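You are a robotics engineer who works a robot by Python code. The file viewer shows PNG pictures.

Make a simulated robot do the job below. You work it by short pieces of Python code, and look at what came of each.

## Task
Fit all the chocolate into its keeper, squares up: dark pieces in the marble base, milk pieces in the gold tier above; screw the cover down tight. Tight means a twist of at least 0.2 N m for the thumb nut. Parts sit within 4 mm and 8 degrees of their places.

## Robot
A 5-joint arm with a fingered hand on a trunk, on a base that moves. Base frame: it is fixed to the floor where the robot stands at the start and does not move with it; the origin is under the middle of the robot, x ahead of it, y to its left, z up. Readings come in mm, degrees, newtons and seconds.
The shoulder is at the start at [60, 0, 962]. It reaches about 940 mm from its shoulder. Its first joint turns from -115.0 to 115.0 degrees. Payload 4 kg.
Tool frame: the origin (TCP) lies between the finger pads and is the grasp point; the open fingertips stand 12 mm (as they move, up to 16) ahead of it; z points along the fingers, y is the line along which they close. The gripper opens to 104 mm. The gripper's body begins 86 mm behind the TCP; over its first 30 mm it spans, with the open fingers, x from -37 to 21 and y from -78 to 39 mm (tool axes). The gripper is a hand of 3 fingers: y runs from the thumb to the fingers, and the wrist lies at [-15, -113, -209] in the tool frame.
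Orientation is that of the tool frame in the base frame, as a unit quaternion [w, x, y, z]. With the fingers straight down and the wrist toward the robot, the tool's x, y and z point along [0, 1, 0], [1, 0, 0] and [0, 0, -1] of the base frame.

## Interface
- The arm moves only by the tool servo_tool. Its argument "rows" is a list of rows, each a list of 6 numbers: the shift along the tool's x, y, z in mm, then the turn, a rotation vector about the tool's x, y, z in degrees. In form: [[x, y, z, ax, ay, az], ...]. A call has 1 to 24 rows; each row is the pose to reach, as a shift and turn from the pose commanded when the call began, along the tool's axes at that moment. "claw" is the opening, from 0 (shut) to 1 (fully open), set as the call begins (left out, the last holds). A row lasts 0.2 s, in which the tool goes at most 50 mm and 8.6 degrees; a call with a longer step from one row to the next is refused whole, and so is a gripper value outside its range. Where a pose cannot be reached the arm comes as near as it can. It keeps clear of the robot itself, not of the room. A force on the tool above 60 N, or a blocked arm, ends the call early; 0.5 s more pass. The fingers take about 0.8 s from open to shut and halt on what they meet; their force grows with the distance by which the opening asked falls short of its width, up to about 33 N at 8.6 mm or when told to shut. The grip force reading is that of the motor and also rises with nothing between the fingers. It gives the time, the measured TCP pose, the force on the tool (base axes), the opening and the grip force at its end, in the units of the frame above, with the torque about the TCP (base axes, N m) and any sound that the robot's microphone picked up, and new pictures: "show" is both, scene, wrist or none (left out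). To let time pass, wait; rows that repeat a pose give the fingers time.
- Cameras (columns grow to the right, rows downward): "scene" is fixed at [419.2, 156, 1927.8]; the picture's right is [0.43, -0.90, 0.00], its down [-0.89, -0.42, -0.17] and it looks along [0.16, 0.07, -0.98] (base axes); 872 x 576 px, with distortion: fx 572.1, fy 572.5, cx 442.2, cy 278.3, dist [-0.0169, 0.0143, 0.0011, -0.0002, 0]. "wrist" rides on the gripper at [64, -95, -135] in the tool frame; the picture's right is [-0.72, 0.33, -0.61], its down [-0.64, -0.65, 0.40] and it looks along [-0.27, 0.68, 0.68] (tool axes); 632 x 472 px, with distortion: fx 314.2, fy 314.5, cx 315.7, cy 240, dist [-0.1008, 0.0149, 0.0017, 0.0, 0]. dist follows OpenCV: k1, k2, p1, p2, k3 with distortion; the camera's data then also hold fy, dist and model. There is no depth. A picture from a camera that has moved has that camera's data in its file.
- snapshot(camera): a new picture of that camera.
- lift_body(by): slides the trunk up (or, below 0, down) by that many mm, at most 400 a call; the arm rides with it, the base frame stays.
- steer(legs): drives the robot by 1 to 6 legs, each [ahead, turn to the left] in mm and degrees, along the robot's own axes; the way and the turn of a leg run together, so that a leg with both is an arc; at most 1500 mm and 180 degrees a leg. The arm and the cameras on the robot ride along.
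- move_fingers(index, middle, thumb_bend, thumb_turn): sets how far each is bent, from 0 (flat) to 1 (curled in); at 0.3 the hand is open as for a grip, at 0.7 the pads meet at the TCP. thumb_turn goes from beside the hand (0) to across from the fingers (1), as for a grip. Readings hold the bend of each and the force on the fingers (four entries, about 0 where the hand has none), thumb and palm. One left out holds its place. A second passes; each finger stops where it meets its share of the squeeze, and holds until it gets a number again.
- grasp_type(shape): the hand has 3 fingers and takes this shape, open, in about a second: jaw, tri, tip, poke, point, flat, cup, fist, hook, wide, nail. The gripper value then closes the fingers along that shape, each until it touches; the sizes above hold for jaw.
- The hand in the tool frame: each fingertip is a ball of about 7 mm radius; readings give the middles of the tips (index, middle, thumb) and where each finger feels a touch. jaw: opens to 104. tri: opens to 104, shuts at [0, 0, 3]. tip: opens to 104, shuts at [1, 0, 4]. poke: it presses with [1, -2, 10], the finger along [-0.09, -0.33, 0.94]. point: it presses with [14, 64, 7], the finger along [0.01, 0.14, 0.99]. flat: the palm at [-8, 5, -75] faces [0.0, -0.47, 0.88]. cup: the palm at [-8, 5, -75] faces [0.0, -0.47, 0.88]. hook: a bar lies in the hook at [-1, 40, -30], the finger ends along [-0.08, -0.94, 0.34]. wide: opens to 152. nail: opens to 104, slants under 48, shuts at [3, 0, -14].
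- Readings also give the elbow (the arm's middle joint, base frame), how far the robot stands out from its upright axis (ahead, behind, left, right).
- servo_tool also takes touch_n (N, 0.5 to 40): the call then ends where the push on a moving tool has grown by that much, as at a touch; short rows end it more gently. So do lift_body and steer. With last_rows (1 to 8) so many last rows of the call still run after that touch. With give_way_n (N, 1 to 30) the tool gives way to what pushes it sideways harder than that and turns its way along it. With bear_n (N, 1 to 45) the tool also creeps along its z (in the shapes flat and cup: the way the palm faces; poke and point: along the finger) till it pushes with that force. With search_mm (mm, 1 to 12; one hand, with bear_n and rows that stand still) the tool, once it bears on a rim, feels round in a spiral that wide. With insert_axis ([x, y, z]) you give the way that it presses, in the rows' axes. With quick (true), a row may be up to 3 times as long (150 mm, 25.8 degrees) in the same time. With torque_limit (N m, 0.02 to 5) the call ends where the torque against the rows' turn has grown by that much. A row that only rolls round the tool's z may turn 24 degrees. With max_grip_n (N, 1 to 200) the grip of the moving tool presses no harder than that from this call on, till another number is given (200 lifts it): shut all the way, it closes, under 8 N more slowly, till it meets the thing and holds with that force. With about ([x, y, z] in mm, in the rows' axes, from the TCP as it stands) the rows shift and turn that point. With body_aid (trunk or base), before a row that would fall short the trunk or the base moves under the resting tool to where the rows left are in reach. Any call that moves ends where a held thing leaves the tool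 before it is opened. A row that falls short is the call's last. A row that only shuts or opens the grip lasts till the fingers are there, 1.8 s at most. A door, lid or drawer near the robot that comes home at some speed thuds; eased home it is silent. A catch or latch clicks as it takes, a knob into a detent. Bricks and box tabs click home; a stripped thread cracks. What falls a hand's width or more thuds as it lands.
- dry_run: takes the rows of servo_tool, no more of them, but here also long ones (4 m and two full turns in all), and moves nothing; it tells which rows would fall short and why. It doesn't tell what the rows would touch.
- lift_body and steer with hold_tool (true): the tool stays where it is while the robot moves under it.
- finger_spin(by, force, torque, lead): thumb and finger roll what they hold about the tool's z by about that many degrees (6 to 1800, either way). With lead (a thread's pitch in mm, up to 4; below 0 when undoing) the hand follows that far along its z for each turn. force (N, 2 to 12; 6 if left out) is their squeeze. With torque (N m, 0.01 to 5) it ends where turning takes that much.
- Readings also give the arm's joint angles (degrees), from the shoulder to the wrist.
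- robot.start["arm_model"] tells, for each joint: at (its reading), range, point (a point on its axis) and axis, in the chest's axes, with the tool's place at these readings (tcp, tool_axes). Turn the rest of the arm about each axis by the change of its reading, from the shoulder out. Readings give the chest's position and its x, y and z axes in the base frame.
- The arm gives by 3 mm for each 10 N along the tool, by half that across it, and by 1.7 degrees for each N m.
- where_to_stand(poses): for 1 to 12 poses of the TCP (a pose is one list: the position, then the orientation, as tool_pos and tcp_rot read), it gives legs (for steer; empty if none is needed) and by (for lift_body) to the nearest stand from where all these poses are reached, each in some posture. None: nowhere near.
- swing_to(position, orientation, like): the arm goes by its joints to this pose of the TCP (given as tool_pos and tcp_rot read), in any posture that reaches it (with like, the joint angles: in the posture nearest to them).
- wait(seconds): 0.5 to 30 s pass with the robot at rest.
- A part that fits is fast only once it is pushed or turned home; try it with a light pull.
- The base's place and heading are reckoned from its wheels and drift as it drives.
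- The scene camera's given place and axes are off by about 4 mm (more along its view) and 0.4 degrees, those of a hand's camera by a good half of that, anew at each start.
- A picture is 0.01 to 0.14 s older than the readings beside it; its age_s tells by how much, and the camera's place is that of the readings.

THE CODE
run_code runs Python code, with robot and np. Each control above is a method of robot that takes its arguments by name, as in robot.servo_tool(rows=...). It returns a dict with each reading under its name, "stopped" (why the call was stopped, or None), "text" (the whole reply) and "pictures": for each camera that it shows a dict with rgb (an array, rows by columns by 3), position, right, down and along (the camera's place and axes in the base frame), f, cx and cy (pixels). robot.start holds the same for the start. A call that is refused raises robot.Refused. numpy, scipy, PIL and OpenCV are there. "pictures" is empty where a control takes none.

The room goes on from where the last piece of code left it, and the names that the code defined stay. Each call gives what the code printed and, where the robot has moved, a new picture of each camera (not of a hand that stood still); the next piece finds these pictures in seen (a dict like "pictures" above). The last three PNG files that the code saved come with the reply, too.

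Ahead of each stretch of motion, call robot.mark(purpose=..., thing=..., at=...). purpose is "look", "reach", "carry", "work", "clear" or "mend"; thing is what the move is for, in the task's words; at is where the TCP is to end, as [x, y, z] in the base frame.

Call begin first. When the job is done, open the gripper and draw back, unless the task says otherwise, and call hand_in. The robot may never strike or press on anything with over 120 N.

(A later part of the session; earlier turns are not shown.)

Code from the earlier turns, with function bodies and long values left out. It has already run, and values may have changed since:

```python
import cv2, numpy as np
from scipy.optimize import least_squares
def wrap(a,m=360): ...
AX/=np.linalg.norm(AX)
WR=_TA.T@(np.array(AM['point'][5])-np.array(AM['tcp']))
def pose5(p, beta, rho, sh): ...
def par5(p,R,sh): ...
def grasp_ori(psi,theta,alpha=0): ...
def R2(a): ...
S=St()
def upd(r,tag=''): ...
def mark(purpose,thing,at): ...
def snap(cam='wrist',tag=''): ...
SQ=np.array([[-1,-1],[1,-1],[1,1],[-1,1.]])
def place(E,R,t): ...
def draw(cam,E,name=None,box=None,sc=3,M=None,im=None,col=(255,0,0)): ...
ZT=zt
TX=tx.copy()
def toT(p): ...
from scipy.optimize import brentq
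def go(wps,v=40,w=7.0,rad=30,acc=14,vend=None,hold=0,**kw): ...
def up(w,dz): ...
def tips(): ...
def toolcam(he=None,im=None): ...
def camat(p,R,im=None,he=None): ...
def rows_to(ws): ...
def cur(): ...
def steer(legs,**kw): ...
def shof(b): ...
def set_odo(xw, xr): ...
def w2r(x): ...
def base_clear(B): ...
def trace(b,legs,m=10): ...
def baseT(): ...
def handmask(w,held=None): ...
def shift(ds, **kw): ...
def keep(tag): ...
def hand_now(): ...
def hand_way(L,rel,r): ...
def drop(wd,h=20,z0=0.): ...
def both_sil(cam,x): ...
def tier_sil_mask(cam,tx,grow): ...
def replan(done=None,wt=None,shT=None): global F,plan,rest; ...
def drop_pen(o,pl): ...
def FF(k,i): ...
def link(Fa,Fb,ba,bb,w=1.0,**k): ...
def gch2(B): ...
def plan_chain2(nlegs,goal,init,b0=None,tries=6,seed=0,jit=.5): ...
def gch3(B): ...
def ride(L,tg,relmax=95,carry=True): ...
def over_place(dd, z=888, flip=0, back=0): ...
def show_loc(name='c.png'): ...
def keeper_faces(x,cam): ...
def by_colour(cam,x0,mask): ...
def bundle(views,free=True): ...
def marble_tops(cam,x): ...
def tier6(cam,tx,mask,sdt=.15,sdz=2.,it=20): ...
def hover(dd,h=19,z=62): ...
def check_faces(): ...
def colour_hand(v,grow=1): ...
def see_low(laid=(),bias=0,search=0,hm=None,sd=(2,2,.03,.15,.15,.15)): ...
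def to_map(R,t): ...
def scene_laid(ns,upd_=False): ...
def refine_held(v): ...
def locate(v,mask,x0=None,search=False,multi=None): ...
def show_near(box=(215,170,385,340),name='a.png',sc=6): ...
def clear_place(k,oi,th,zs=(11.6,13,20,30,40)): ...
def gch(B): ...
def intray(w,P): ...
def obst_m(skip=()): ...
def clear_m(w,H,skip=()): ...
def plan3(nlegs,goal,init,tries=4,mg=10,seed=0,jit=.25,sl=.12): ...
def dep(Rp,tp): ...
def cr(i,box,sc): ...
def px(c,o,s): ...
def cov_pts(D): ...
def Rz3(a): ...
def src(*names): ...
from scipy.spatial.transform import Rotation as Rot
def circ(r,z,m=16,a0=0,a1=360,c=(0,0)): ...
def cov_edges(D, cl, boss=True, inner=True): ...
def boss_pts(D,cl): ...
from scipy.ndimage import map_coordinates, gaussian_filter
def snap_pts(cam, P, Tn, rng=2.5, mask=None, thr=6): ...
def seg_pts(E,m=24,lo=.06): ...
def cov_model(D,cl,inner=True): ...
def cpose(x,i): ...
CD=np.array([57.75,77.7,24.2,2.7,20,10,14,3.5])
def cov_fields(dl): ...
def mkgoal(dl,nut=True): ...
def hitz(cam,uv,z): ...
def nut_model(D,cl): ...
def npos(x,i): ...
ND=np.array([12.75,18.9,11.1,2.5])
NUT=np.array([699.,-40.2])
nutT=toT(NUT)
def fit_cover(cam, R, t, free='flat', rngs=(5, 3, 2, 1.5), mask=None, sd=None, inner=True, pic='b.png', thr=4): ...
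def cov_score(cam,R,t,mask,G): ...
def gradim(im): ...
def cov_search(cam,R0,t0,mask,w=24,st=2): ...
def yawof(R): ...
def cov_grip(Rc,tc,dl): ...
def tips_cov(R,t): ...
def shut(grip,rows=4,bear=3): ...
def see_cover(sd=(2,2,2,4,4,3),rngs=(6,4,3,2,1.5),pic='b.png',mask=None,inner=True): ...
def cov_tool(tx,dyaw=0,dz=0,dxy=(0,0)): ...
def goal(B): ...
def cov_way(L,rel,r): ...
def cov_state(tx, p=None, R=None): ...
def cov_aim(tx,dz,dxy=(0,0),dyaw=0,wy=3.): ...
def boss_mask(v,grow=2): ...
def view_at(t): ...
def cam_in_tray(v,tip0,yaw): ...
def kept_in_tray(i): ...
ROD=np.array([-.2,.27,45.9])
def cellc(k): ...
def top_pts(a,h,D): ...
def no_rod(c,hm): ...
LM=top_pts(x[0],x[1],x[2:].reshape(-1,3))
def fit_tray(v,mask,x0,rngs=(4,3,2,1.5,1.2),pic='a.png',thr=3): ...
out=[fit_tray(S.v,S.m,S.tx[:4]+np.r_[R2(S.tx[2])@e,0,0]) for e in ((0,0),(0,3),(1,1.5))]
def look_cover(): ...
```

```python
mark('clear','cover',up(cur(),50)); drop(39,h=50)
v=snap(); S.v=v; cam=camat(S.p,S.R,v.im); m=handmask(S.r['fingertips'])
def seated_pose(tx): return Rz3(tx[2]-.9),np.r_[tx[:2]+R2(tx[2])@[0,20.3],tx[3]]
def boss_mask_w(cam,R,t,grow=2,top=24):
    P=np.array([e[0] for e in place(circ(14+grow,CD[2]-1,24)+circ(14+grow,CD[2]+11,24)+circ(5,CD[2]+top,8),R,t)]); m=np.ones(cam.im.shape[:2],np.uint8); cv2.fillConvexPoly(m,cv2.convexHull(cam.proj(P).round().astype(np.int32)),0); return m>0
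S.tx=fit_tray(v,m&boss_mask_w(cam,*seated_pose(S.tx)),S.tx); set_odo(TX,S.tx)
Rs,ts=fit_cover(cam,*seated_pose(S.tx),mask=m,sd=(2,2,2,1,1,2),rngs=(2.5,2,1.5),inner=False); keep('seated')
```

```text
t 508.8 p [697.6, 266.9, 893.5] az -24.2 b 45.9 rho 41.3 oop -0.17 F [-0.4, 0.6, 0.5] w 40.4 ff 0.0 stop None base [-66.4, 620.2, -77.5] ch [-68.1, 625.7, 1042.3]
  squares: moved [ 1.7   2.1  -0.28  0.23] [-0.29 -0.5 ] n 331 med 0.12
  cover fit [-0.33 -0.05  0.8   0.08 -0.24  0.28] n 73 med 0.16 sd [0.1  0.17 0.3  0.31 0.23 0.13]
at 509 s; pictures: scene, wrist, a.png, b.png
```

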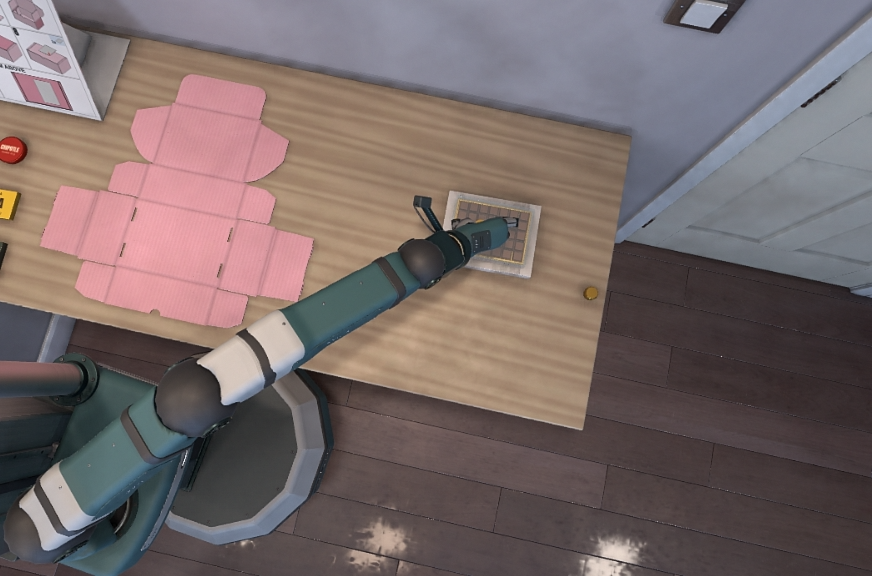

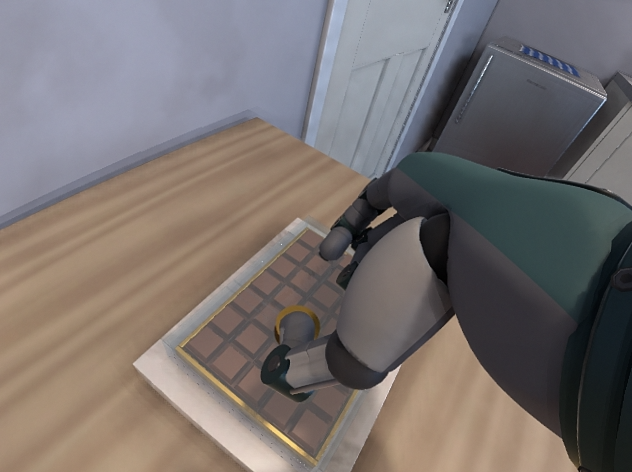

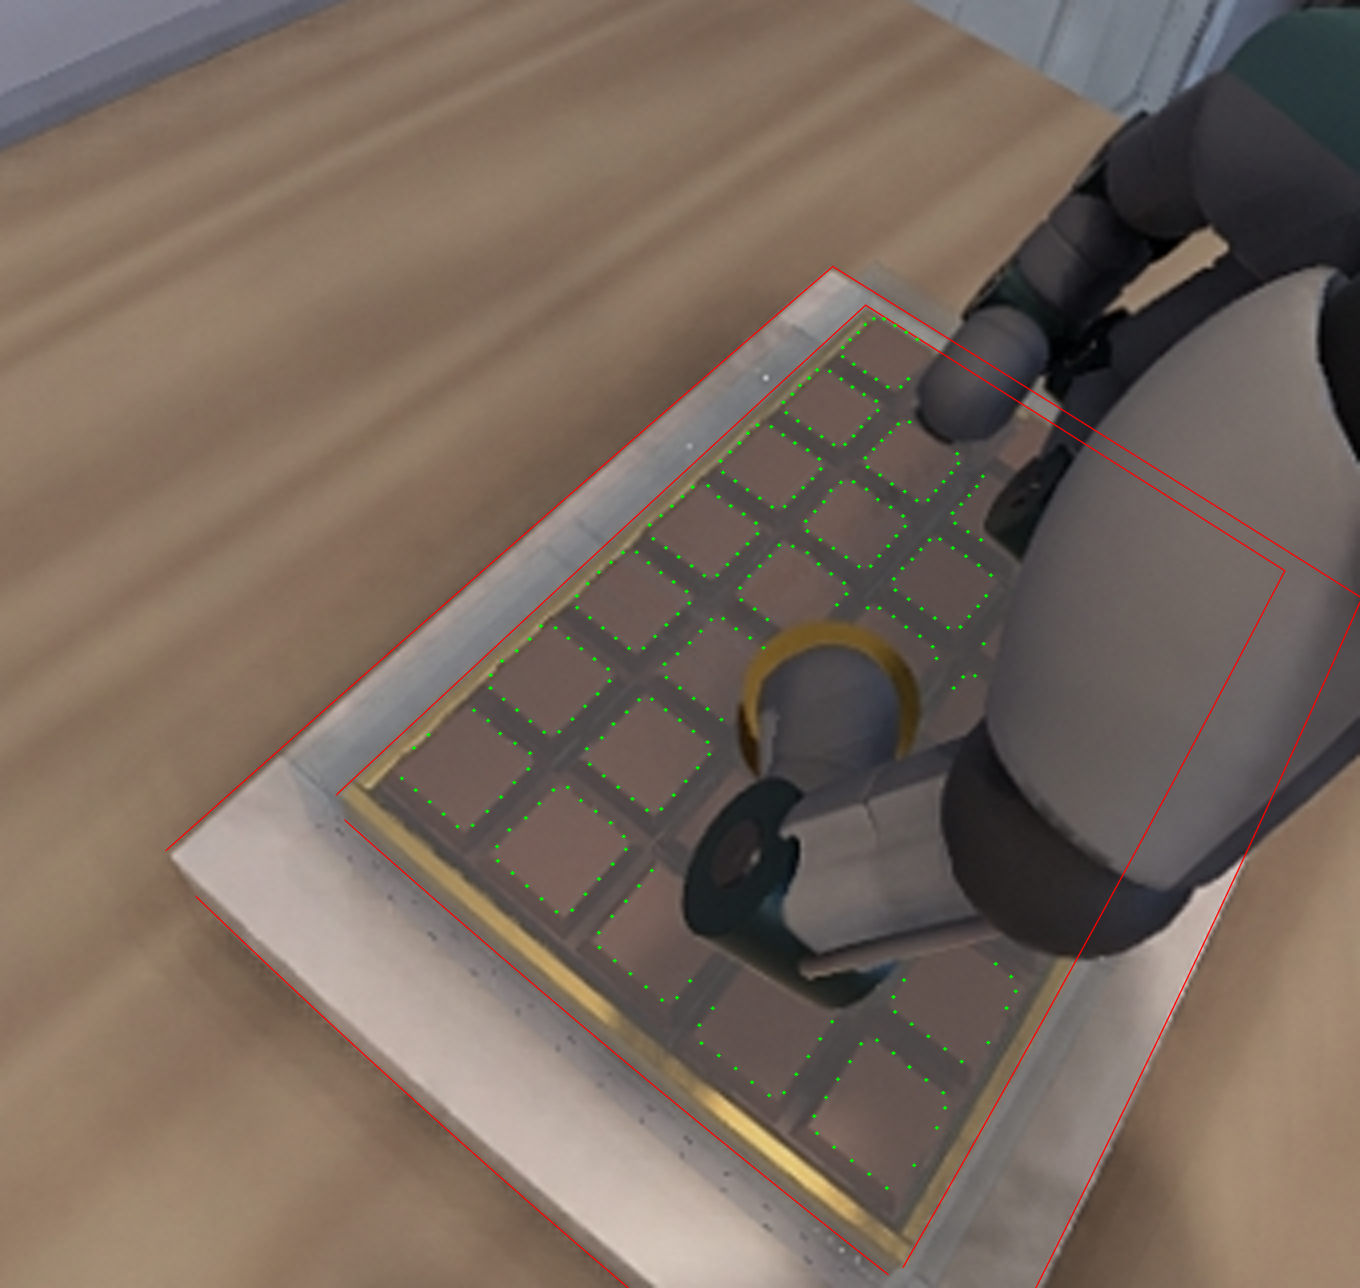

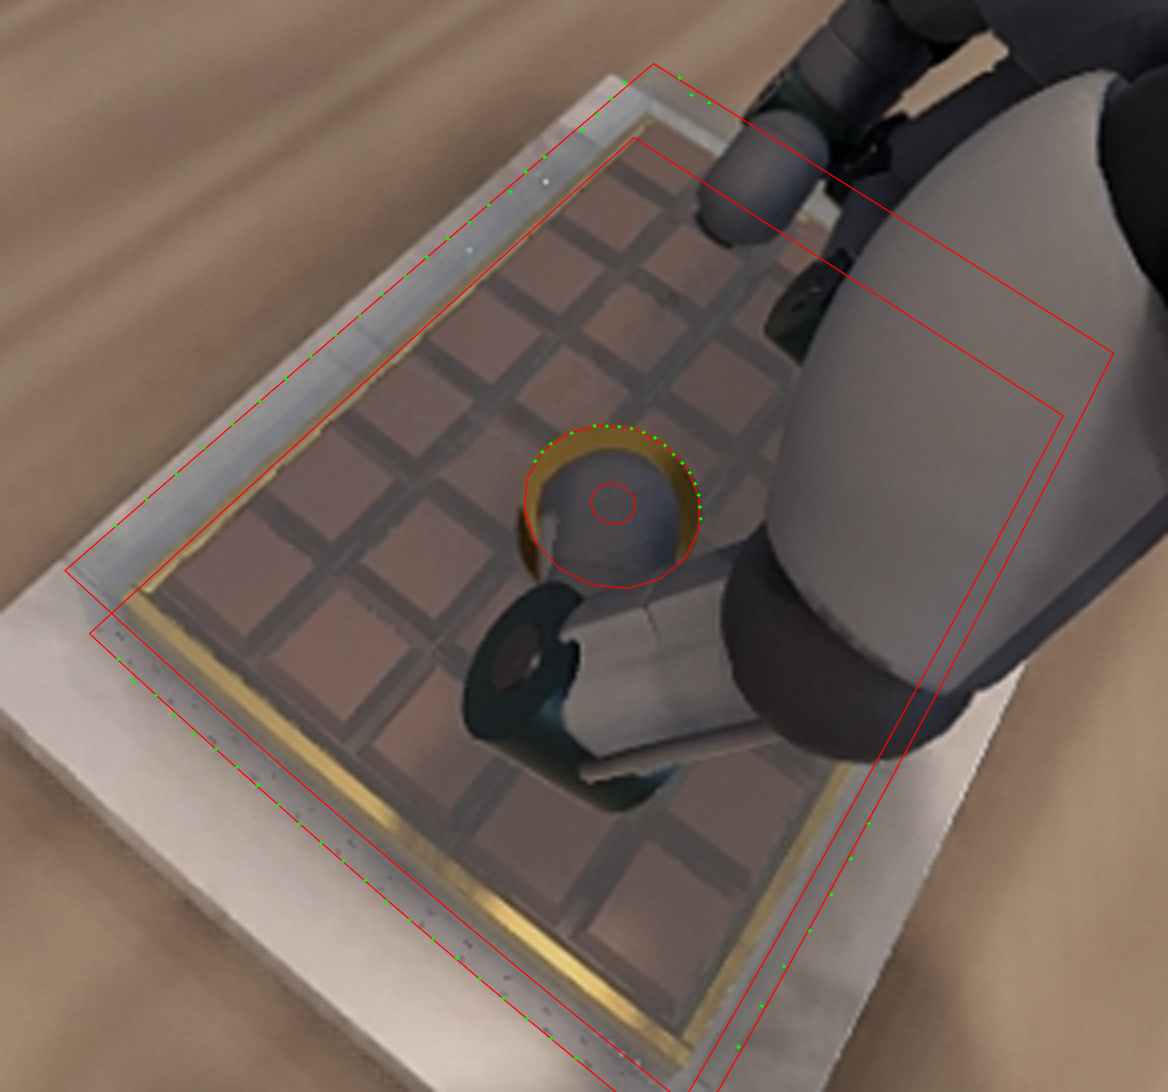

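```python
L=np.array([[345,8.]]); B=trace(baseT(),L); print(B[-1],base_clear(B).round(0))
h=hand_now(); rel0=np.degrees(np.arctan2(h[1],h[0]-60)); r0=np.hypot(h[0]-60,h[1]); hand_way(L,rel0,r0)
for q in (nutT,toT(TX[:2]+R2(TX[2])@[0,20])):
    v_=q-shof(B[-1]); print(np.linalg.norm(v_),wrap(np.degrees(np.arctan2(v_[1],v_[0]))-B[-1][2]))
xn=w2r(np.r_[NUT,0,ZT]); mark('reach','thumb nut',np.r_[xn[:2],xn[3]-4].tolist())
assert base_clear(B).min()>8
steer(L); print(baseT(),S.r['stopped'])
```

```text
[122.68 277.6  -87.45] [26. 28. 30. 32. 34. 35. 37. 38. 38. 39. 39. 39. 39. 39.]
  hand way [[748.0, 43.0], [759.0, -12.0], [772.0, -66.0], [786.0, -120.0], [802.0, -174.0]] max x 814 base clear 23
686.2839138582212 50.201836968316115
643.2699658603183 71.67881495048266
t 511.1 p [841.0, 46.7, 894.6] az -16.0 b 45.8 rho 41.5 oop -0.14 F [0.7, -0.1, -0.3] w 40.4 ff 0.1 stop None base [28.9, 293.1, -69.1] ch [30.8, 293.4, 1041.8]
[122.24 275.63 -87.38] None
at 511 s; pictures: scene, wrist
```

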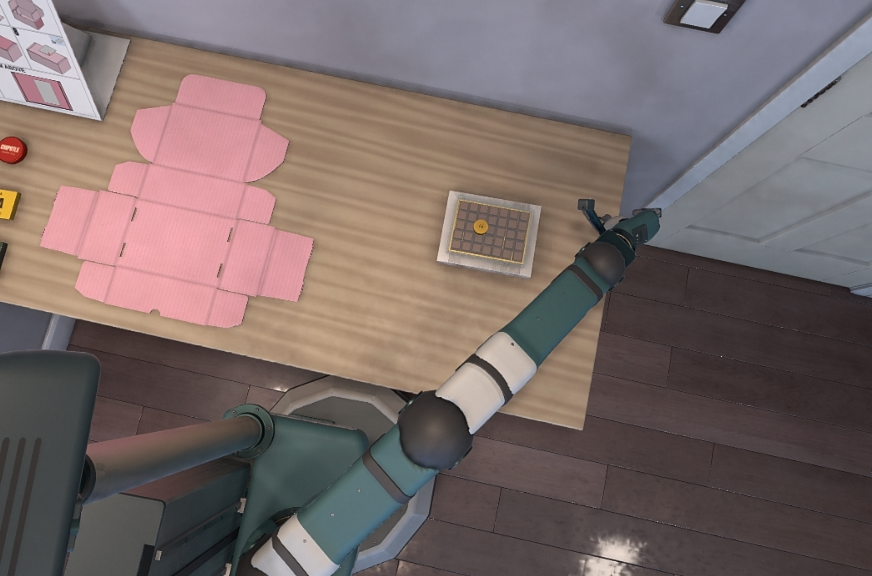

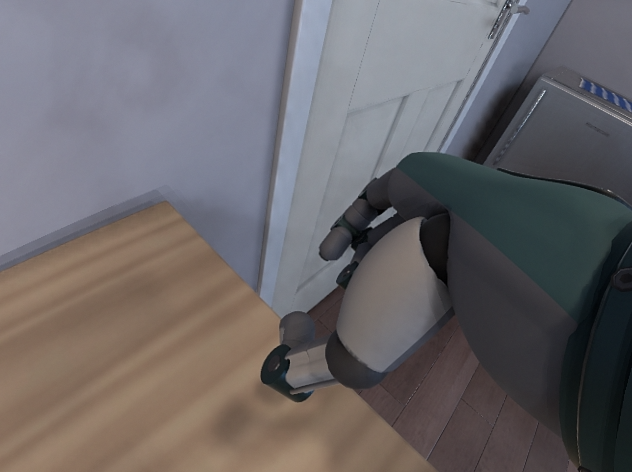

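```python
def upright(c,tip,theta=0.,alpha=0.):
    c=np.array(c,float); tip=np.array(tip,float); dv=c[:2]-S.sh[:2]; p0=np.degrees(np.arctan2(dv[1],dv[0]))
    def f(psi):
        R=grasp_ori(psi,theta,alpha); w=c+R@(WR-tip); a=R@AX; d_=w[:2]-S.sh[:2]; return wrap(np.degrees(np.arctan2(a[1],a[0])-np.arctan2(d_[1],d_[0])))
    psi=brentq(f,p0-80,p0+80); R=grasp_ori(psi,theta,alpha); p=c-R@tip; az,b,rho,oop=par5(p,R,S.sh); return np.r_[p,b,rho],psi
NTIP=np.array([2.1,-.3,-14.0]); NH=10.
xn=w2r(np.r_[NUT,0,ZT]); wg,psi=upright(np.r_[xn[:2],xn[3]+NH],NTIP); print(wg,psi,AX,WR)
print(robot.dry_run(rows=rows_to([up(wg,80),up(wg,30),wg]))['text'][:80])
go([up(wg,80),up(wg,34)],v=45,rad=50,acc=12)
def fit_nut(cam,R,t,mask,sd,rngs=(3,2,1.5),pic='b.png',thr=5):
    c0=np.array([0,0,NH]); sd=np.array(sd,float); x=np.zeros(5); P,Tn=nut_model(ND,R.T@(cam.t-t))
    def pose(x): Q=Rot.from_rotvec(np.radians(np.r_[x[3:],0])).as_matrix(); return R@Q,t+R@(c0+x[:3]-Q@c0)
    for rng in rngs:
        R1,t1=pose(x); q,N,ok=snap_pts(cam,P@R1.T+t1,Tn@R1.T,rng,mask,thr)
        def res(x): R1,t1=pose(x); return np.r_[(((cam.proj(P@R1.T+t1)-q)*N).sum(1))[ok]/.3,x/sd*2]
        o=least_squares(res,x,loss='soft_l1'); x=o.x
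    R1,t1=pose(x); r,h,rt,ch=ND
    if pic:
        p=cam.proj(t1+R1@c0).round().astype(int); draw(cam,place(circ(r,0,24)+circ(r,h-ch,24)+circ(rt,h,24),R1,t1),pic,(max(p[0]-70,0),max(p[1]-70,0),min(p[0]+70,632),min(p[1]+80,472)),7,M=[(0,q[ok],0)])
    print('  nut fit',x.round(2),'n',ok.sum(),'med %.2f'%(np.median(np.abs(o.fun[:-5]))*.3),'sd',np.sqrt(np.diag(np.linalg.inv(o.jac.T@o.jac))).round(2)); return R1,t1
def nut_search(cam,t0,mask,w=14):
    G=gaussian_filter(np.minimum(np.sqrt(sum(gaussian_filter(cam.im[...,k].astype(float),1.,order=o)**2 for k in range(3) for o in ((0,1),(1,0)))),14),.6); P,_=nut_model(ND,cam.t-t0); best=[]
    for dx in np.arange(-w,w+.1,1):
        for dy in np.arange(-w,w+.1,1):
            p=cam.proj(P+t0+[dx,dy,0]); pi=np.clip(p.round().astype(int),0,[631,471]); k=mask[pi[:,1],pi[:,0]]; best.append(((map_coordinates(G,[p[k,1],p[k,0]],order=1)-4).sum(),dx,dy))
    b=max(best); print('  search',b); return t0+[b[1],b[2],0]
v=snap(); S.v=v; cam=camat(S.p,S.R,v.im); m=handmask(S.r['fingertips']); t_=np.r_[xn[:2],xn[3]]
Rn,tn=fit_nut(cam,np.eye(3),nut_search(cam,t_,m),m,(5,5,1,.01,.01)); print(tn-t_)
def tips_nut(R,t): return ((tips()@S.R.T+S.p-t)@R)[[0,2]]
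print(tips_nut(Rz3(psi),tn))
```

```text
[699.57  11.95 794.72  37.     0.  ] -20.45631013562155 [0.  0.6 0.8] [ -15.15 -113.43 -209.18]
every row is in reach
fingertips at the last pose, as now bent (base frame): [[7
t 513.5 p [699.6, 10.9, 827.0] az -20.5 b 37.0 rho -0.2 oop -0.06 F [0.2, -0.2, 0.3] w 40.3 ff 0.1 stop None base [28.8, 293.3, -69.1] ch [31.2, 292.9, 1041.8]
  search (np.float64(432.3861855232148), np.float64(6.0), np.float64(-7.0))
  nut fit [-0.77  0.69  0.72 -0.   -0.  ] n 54 med 0.24 sd [0.24 0.26 0.44 0.   0.01]
[ 5.23 -6.31  0.72]
[[ 19.19   2.49  41.57]
 [-34.42   3.81  42.54]]
at 514 s; pictures: scene, wrist, b.png
```

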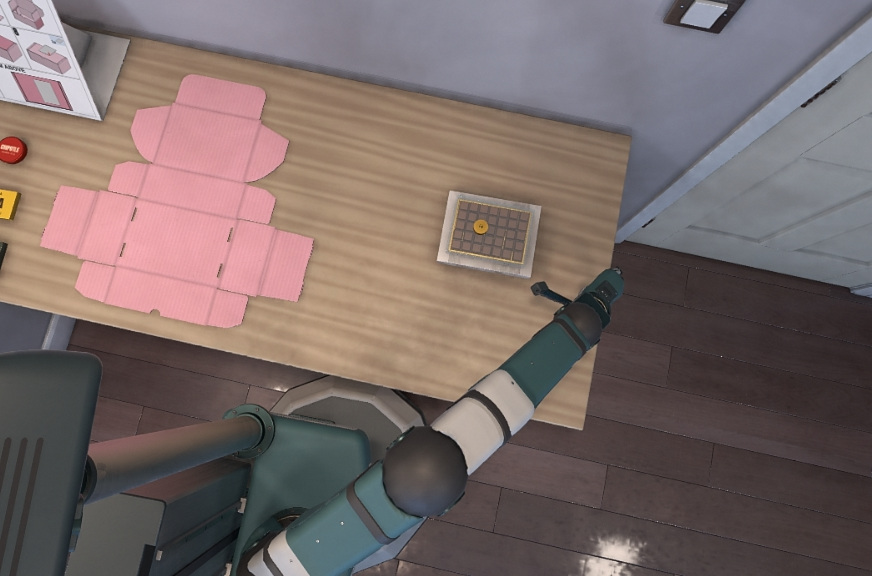

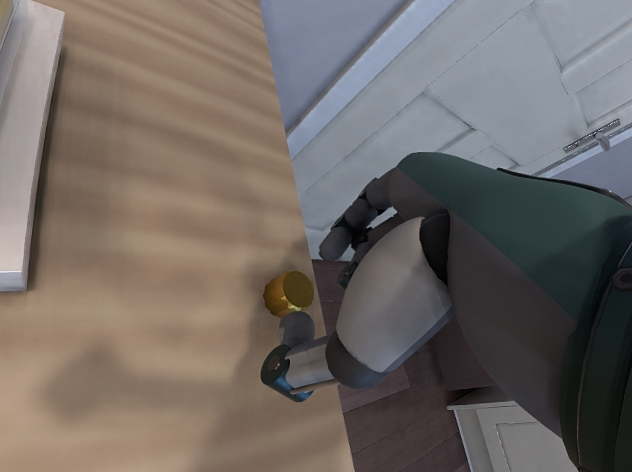

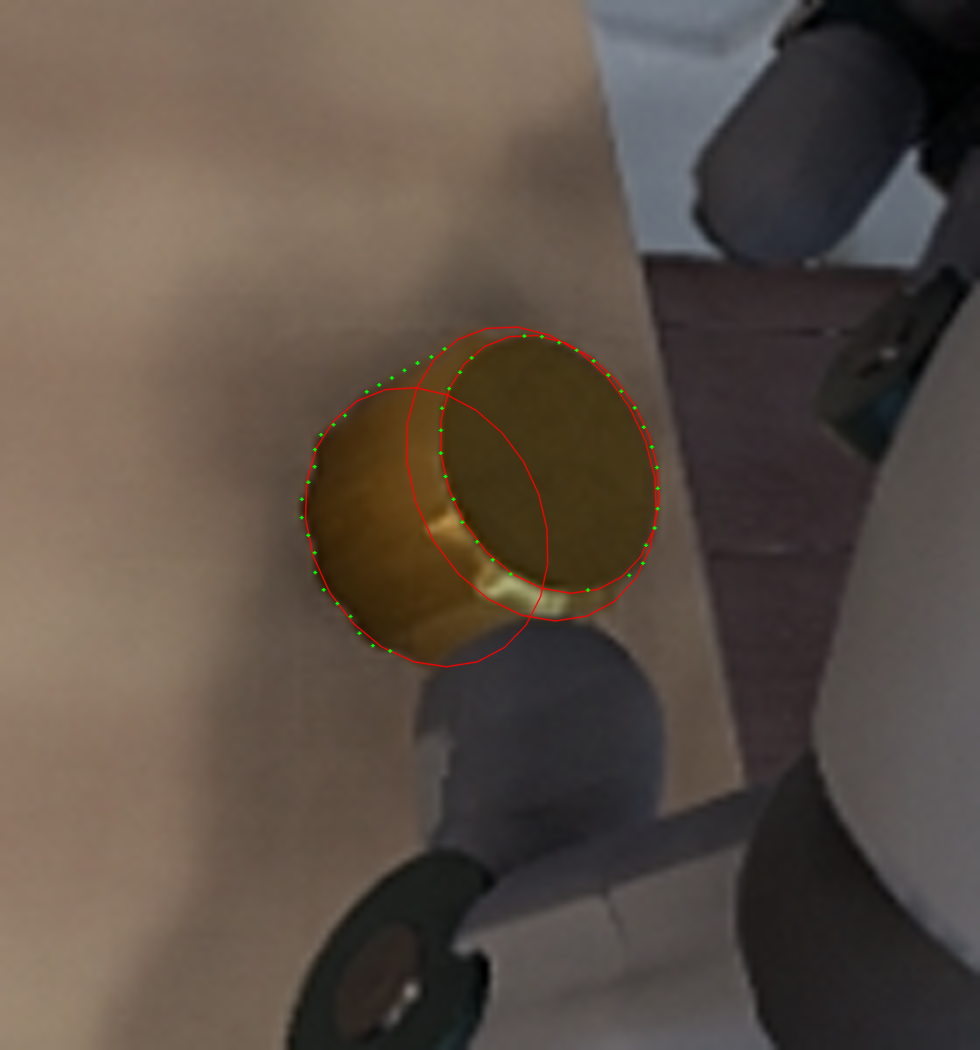

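```python
wg,psi=upright(tn+[0,0,NH+.8],NTIP); mark('reach','thumb nut',wg)
go([up(wg,20),wg],v=13,acc=6,rad=8)
v=snap(); S.v=v; cam=camat(S.p,S.R,v.im); m=handmask(S.r['fingertips'])
Rn,tn2=fit_nut(cam,np.eye(3),tn,m,(3,3,1,.01,.01),rngs=(4,3,2,1.5)); print(tn2-tn); print(tips_nut(Rz3(psi),tn2)); print(S.R.T@(tn2+[0,0,NH]-S.p))
```

```text
t 514.8 p [704.8, 5.4, 796.7] az -20.8 b 36.9 rho -0.2 oop 0.02 F [0.5, -1.2, -0.5] w 40.3 ff 0.1 stop None base [28.8, 293.3, -69.1] ch [31.0, 292.9, 1041.8]
  nut fit [-1.32  1.05  0.63  0.   -0.  ] n 53 med 0.33 sd [0.26 0.29 0.46 0.   0.01]
[-1.32  1.05  0.63]
[[ 27.62  -1.34  10.61]
 [-25.98  -0.08  11.66]]
[  2.81  -2.02 -13.36]
at 515 s; pictures: scene, wrist, b.png
```

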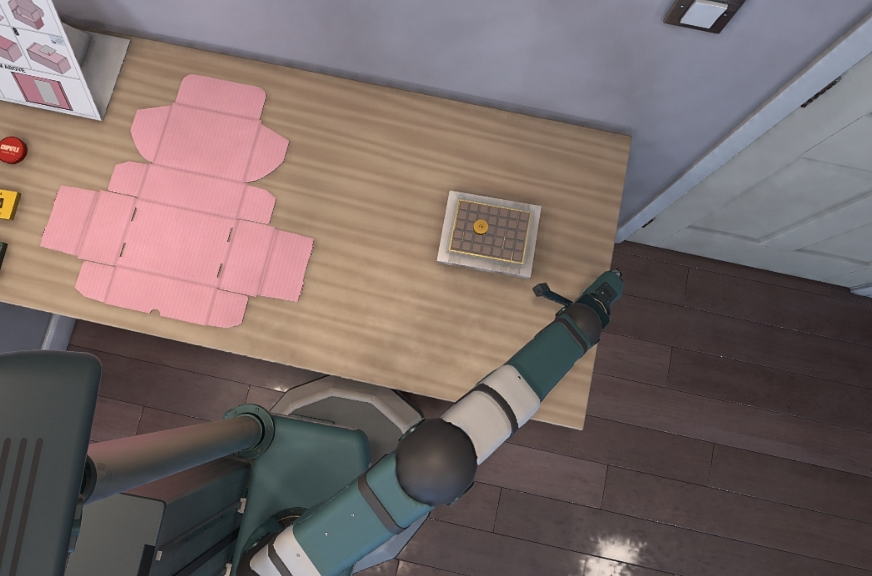

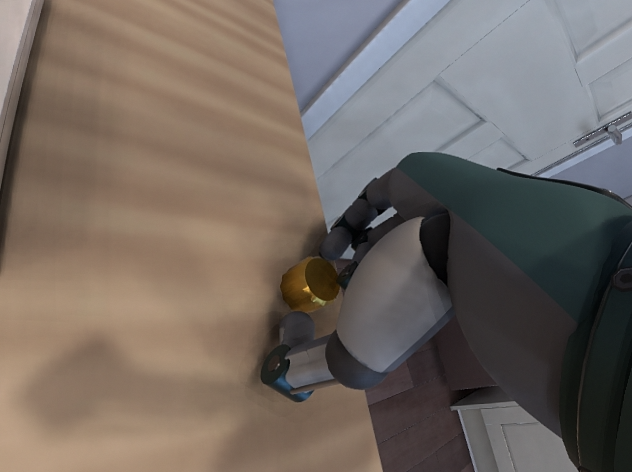

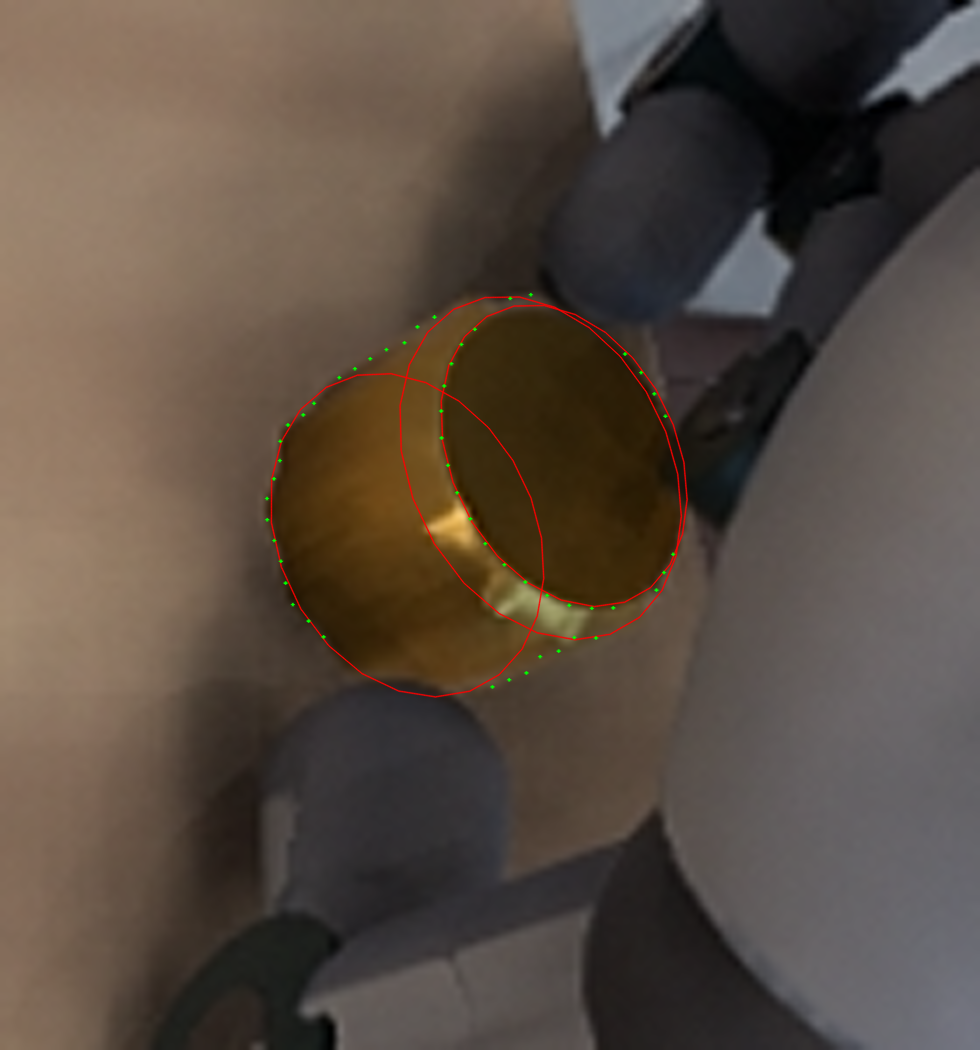

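```python
r=robot.servo_tool(rows=[[0.]*6]*3,claw=0,max_grip_n=9); upd(r,'close'); print(r['time_s'],r['width'],r['finger_force'],r['finger forces'],r.get('touch'),r['force'],r['fingertips'])
v=snap(); S.v=v; cam=camat(S.p,S.R,v.im); m=handmask(S.r['fingertips'])
Rn,tn3=fit_nut(cam,np.eye(3),tn2,m,(3,3,.5,.5,.5),rngs=(4,3,2,1.5)); print(tn3-tn2); print(tips_nut(Rz3(psi),tn3)); print(S.R.T@(tn3+[0,0,NH]-S.p))
S.Rn,S.tn=S.R.T@Rn,S.R.T@(tn3-S.p); S.Nclose=(S.Rn.copy(),S.tn.copy())
```

```text
517.1 19.0 9.1 [10.8, 0.1, 0.0, 0.0, 12.0, 0.0] [[5.8, 12.7, -10.4], None, [5.0, -14.1, -10.1]] [-0.9, 0.3, 3.0] [[3.3, 16.1, -13.2], [-8.1, -2.5, -58.7], [2.6, -18.9, -15.4]]
  nut fit [ 3.41 -1.28  0.3   0.08 -0.28] n 45 med 0.33 sd [0.23 0.24 0.39 0.21 0.31]
[ 3.46 -1.27  0.3 ]
[[ 16.81  -1.04  10.53]
 [-18.19  -1.83  12.72]]
[  4.39  -0.71 -12.68]
at 517 s; pictures: scene, wrist, b.png
```

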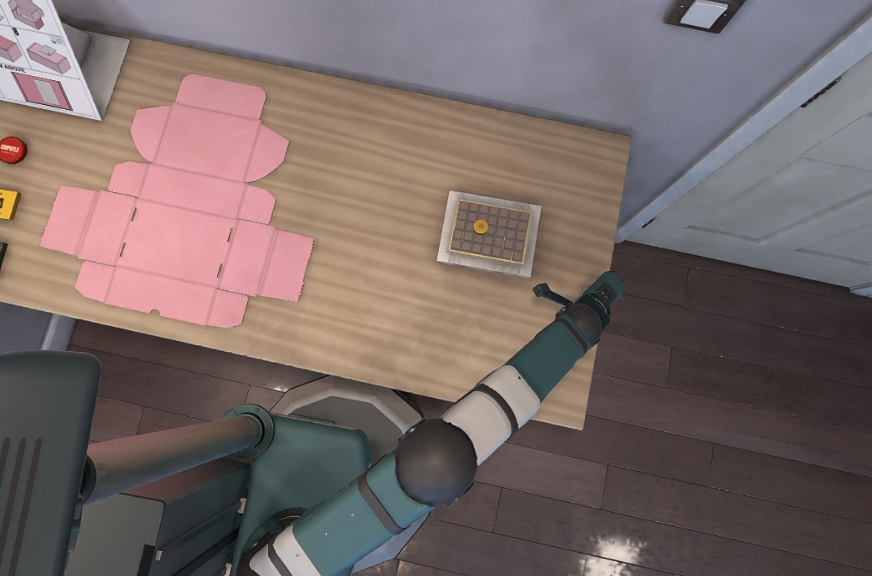

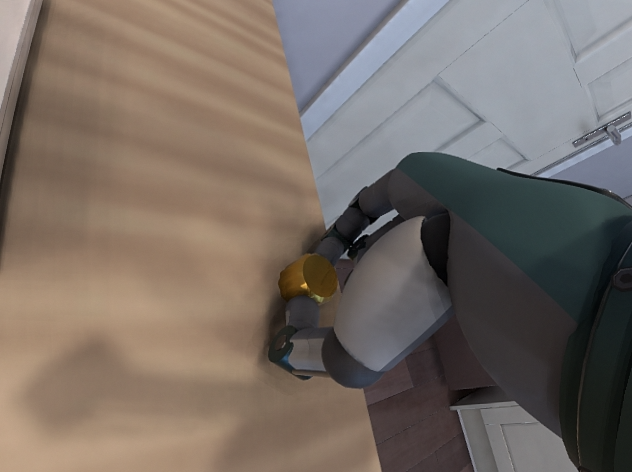

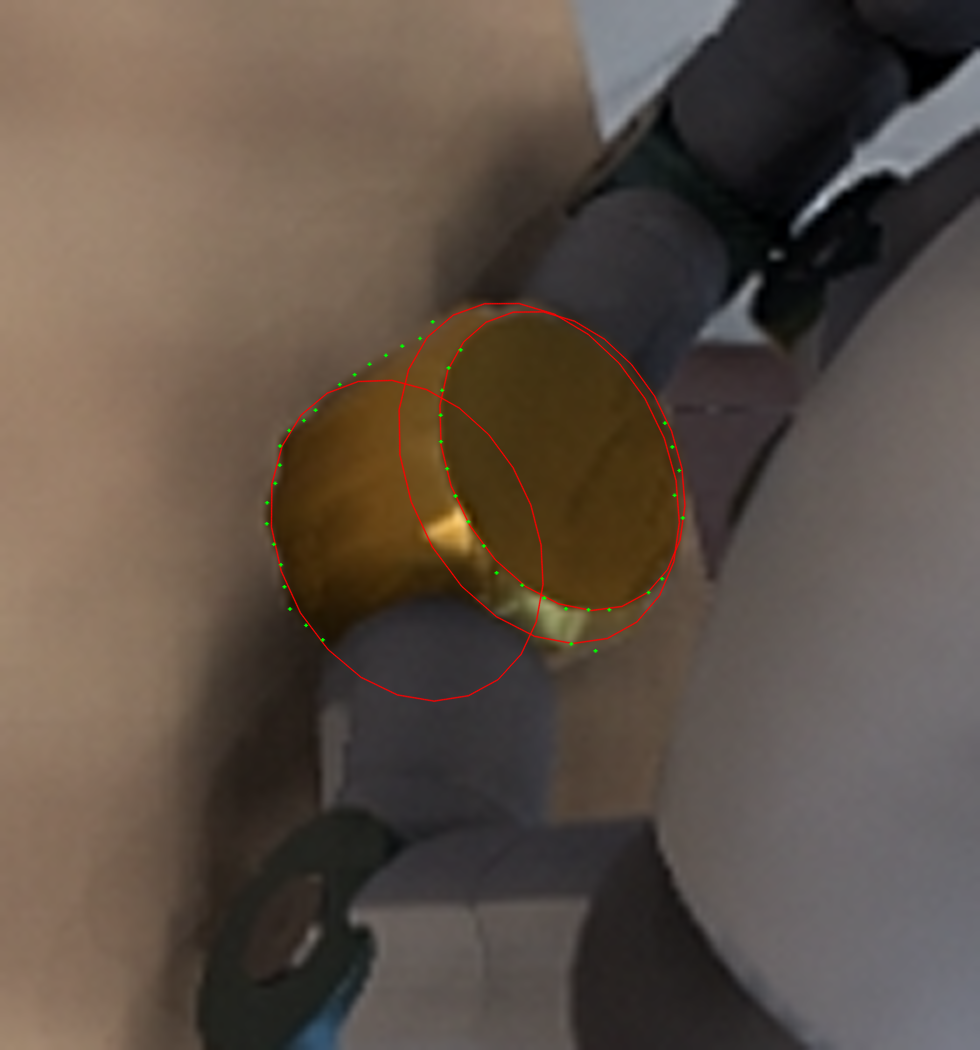

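```python
off=np.r_[(tn2-t_)[:2],0,0]; S.tx=np.r_[w2r(TX[:4])+off,TX[4:]]
def rod_w(tx): return np.r_[tx[:2]+R2(tx[2])@(np.array([0,20.])+ROD[:2]),tx[3]+ROD[2]]
wp,psi=upright(rod_w(S.tx)+[0,0,22],S.tn); mark('carry','thumb nut',up(wp,-30)); print(wp)
w0=cur(); go([up(w0,8),up(w0,wp[2]-w0[2]+8),up(wp,4),wp],v=45,rad=55,acc=10)
def see_nut(sd=(1.5,1.5,1.5,3,3),lock=True):
    v=snap(); S.v=v; cam=toolcam(None,v.im); m=handmask(S.r['fingertips']); S.Rn,S.tn=fit_nut(cam,S.Rn,S.tn,m,sd,rngs=(3,2,1.5)); Rw=S.R@S.Rn
    print('  nut in hand',(S.tn+S.Rn@[0,0,NH]).round(2),'lean',np.degrees(Rw[:2,2]).round(1),S.r['finger forces'][0::4],S.r['width'],S.r['force'],S.r.get('touch'))
def nut_mask(v,g_=1.5):
    cam=toolcam(None,v.im); P=np.array([e[0] for e in place(circ(ND[0]+g_,-g_,24)+circ(ND[0]+g_,ND[1]+g_,24),S.Rn,S.tn)]); m=np.ones(v.im.shape[:2],np.uint8); cv2.fillConvexPoly(m,cv2.convexHull(cam.proj(P).round().astype(np.int32)),0); return m>0
def tray_search(v,mask,x0,w=8):
    cam=camat(v.p,v.Rt,v.im); G=gaussian_filter(np.minimum(np.sqrt(sum(gaussian_filter(cam.im[...,k].astype(float),.8,order=o)**2 for k in range(3) for o in ((0,1),(1,0)))),12),.5); best=[]
    for a in (-.6,0,.6):
        P=LM[0]@Rz3(x0[2]+a).T+np.r_[x0[:2],x0[3]]
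        for dx in np.arange(-w,w+.1,.8):
            for dy in np.arange(-w,w+.1,.8):
                p=cam.proj(P+[dx,dy,0]); pi=np.clip(p.round().astype(int),0,[631,471]); k=mask[pi[:,1],pi[:,0]]&(p[:,1]<470); best.append((map_coordinates(G,[p[k,1],p[k,0]],order=1).mean(),dx,dy,a))
    b=max(best); print('  search',np.round(b,2)); return x0[:4]+[b[1],b[2],b[3],0]
def nut_state():
    t=(S.p+S.R@S.tn-rod_w(S.tx))@Rz3(S.tx[2]); return t
def look_nut(search=0):
    see_nut(); cam=camat(S.p,S.R,S.v.im); m=handmask(S.r['fingertips'])&nut_mask(S.v)&boss_mask_w(cam,*seated_pose(S.tx),grow=2+search/2)
    S.tx=fit_tray(S.v,m,tray_search(S.v,m,S.tx,search) if search else S.tx,rngs=(3,2,1.5,1.2),pic=None); set_odo(TX,S.tx); print('  nut foot from the rod tip',nut_state().round(2))
    Em,Et=both_sil(cam,S.tx); E=place(Em+Et+circ(14,34.2,20,c=(0,20.3))+circ(1.7,45.9,10,c=ROD[:2]+[0,20]),Rz3(S.tx[2]),np.r_[S.tx[:2],S.tx[3]]); draw(cam,E,'a.png',(110,170,430,472),4)
look_nut(8)
```

```text
[698.86 255.78 889.7   37.     0.  ]
t 520.0 p [697.7, 257.3, 888.8] az 0.5 b 37.0 rho 0.4 oop -0.06 F [0.0, 0.4, -0.9] w 18.8 ff 9.4 stop None base [28.8, 293.3, -69.1] ch [31.0, 292.9, 1041.8]
  nut fit [-0.2  -0.02 -0.02 -2.05  2.19] n 42 med 0.33 sd [0.28 0.28 0.48 0.36 0.54]
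  nut in hand [  4.27  -0.93 -12.66] lean [1.1 2.2] [10.2, 10.6] 18.8 [0.0, 0.4, -0.9] [[5.3, 12.1, -10.3], None, [4.6, -14.3, -11.1]]
  search [ 8.95 -0.8  -1.6   0.  ]
  squares: moved [-0.39  0.02  0.09  0.74] [0. 0.] n 290 med 0.13
  nut foot from the rod tip [ 0.57  2.51 20.36]
at 520 s; pictures: scene, wrist, b.png, a.png
```

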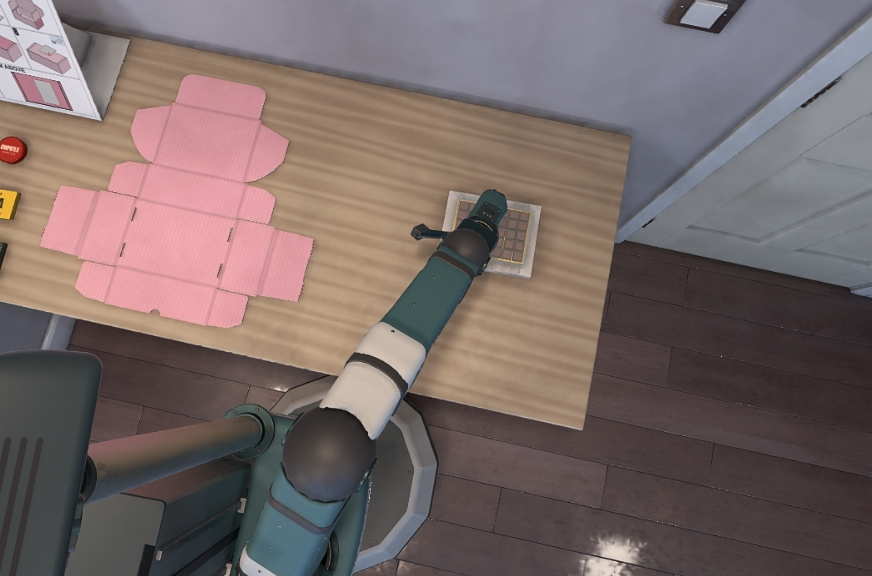

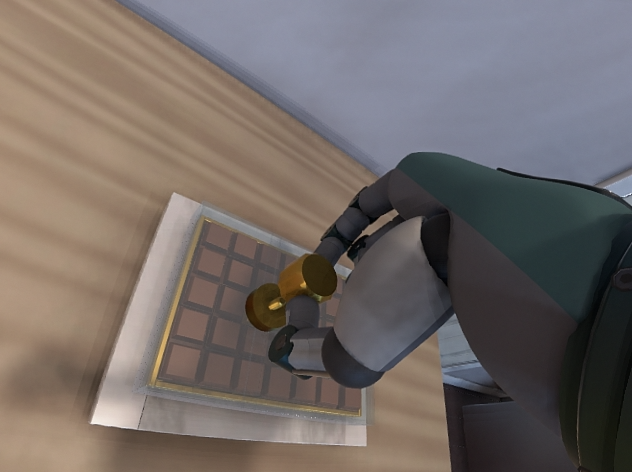

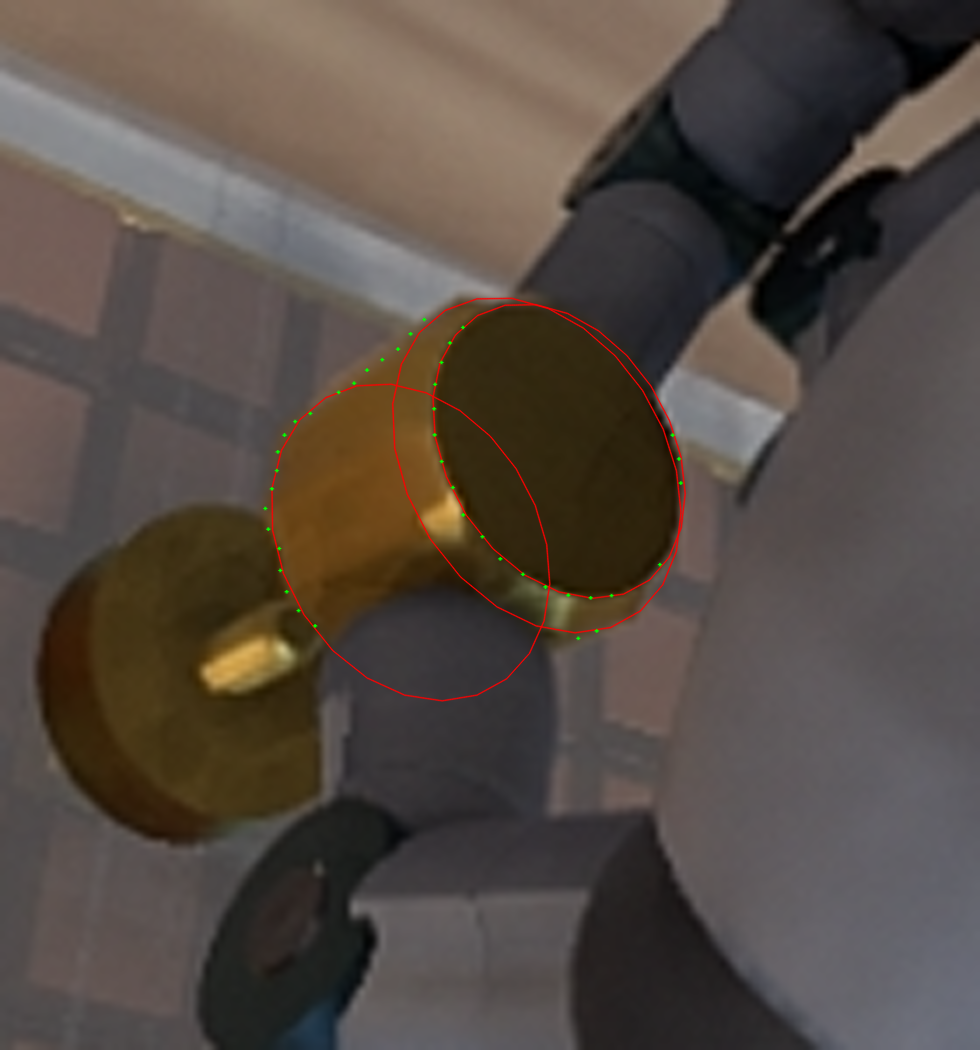

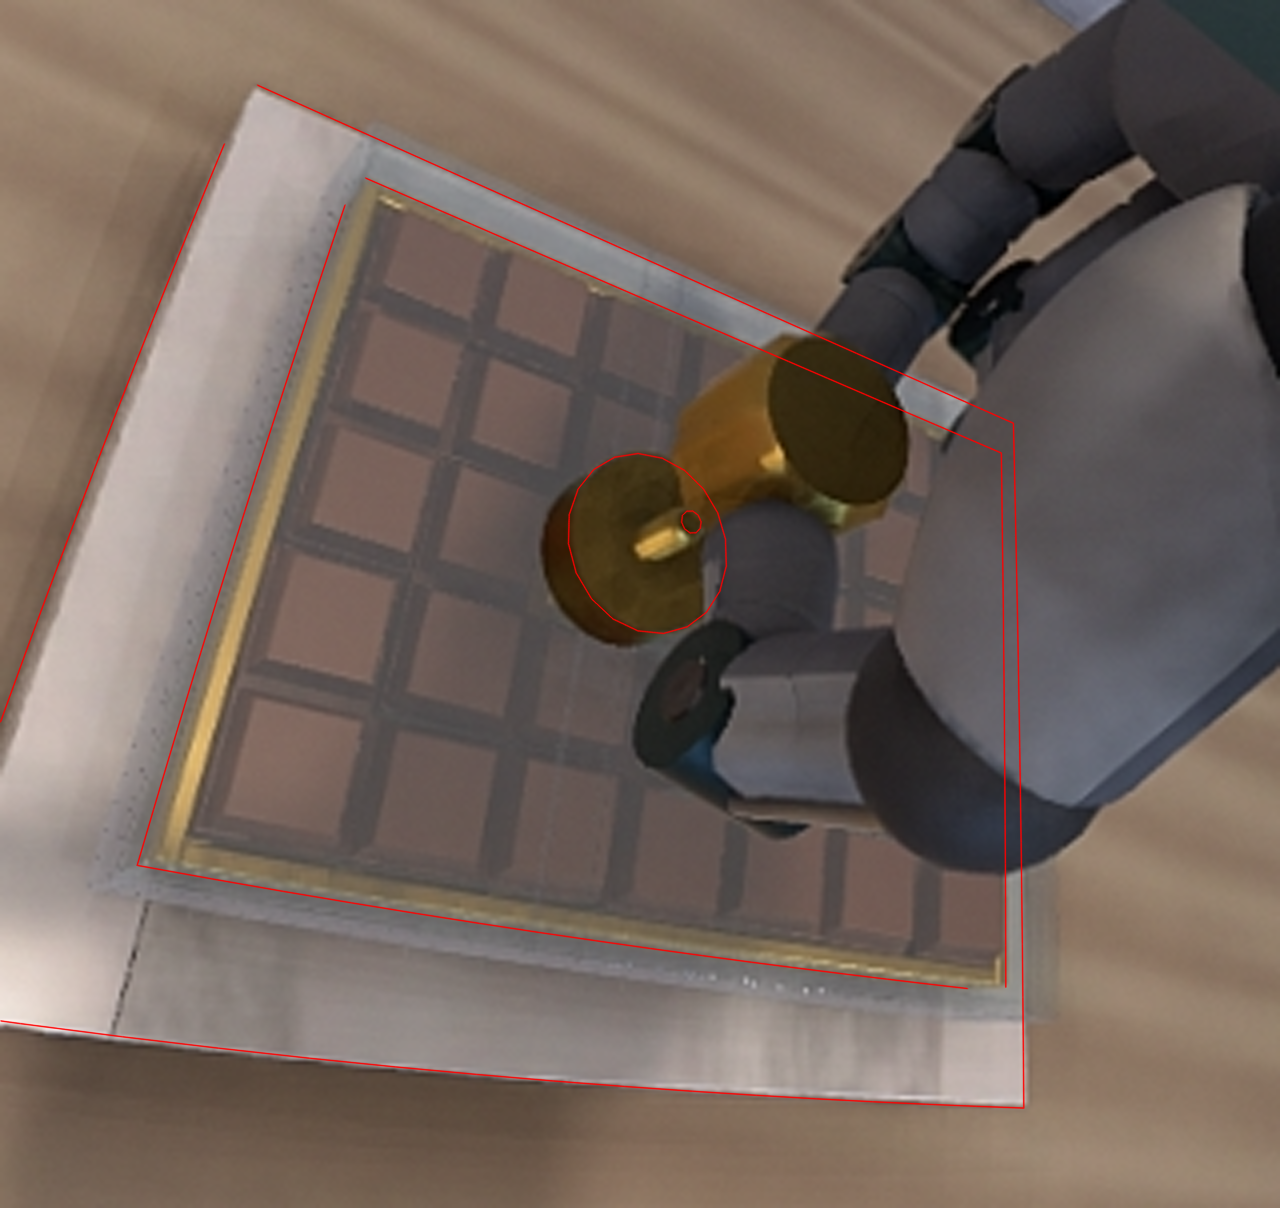

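```python
def nut_aim(dz,dxy=(0,0)):
    tgt=rod_w(S.tx)+np.r_[R2(S.tx[2])@np.array(dxy,float),dz]
    def res(x): R=pose5(x[:3],x[3],x[4],S.sh)[0]; return np.r_[x[:3]+R@S.tn-tgt,np.degrees((R@S.Rn)[:2,2])]
    return least_squares(res,cur()).x
wp=nut_aim(4.5); print(wp-cur()); go([up(wp,7),wp],v=9,acc=5,rad=4); look_nut()
```

```text
[  0.19  -2.5  -15.99   1.18   3.46]
t 521.7 p [697.8, 254.6, 873.3] az 0.0 b 38.1 rho 3.6 oop -0.01 F [-0.1, 0.6, -1.9] w 18.8 ff 8.9 stop None base [28.8, 293.3, -69.1] ch [31.1, 293.0, 1041.8]
  nut fit [ 0.14 -0.02 -0.15  0.37 -0.18] n 44 med 0.33 sd [0.24 0.23 0.37 0.29 0.43]
  nut in hand [  4.29  -0.8  -12.5 ] lean [ 0.1 -0.3] [10.3, 10.5] 18.8 [-0.1, 0.6, -1.9] [[4.8, 11.4, -10.5], None, [5.5, -14.4, -10.8]]
  squares: moved [-0.71  0.19 -0.18  0.67] [ 0.02 -0.01] n 278 med 0.12
  nut foot from the rod tip [ 0.56 -0.54  4.16]
at 522 s; pictures: scene, wrist, b.png, a.png
```

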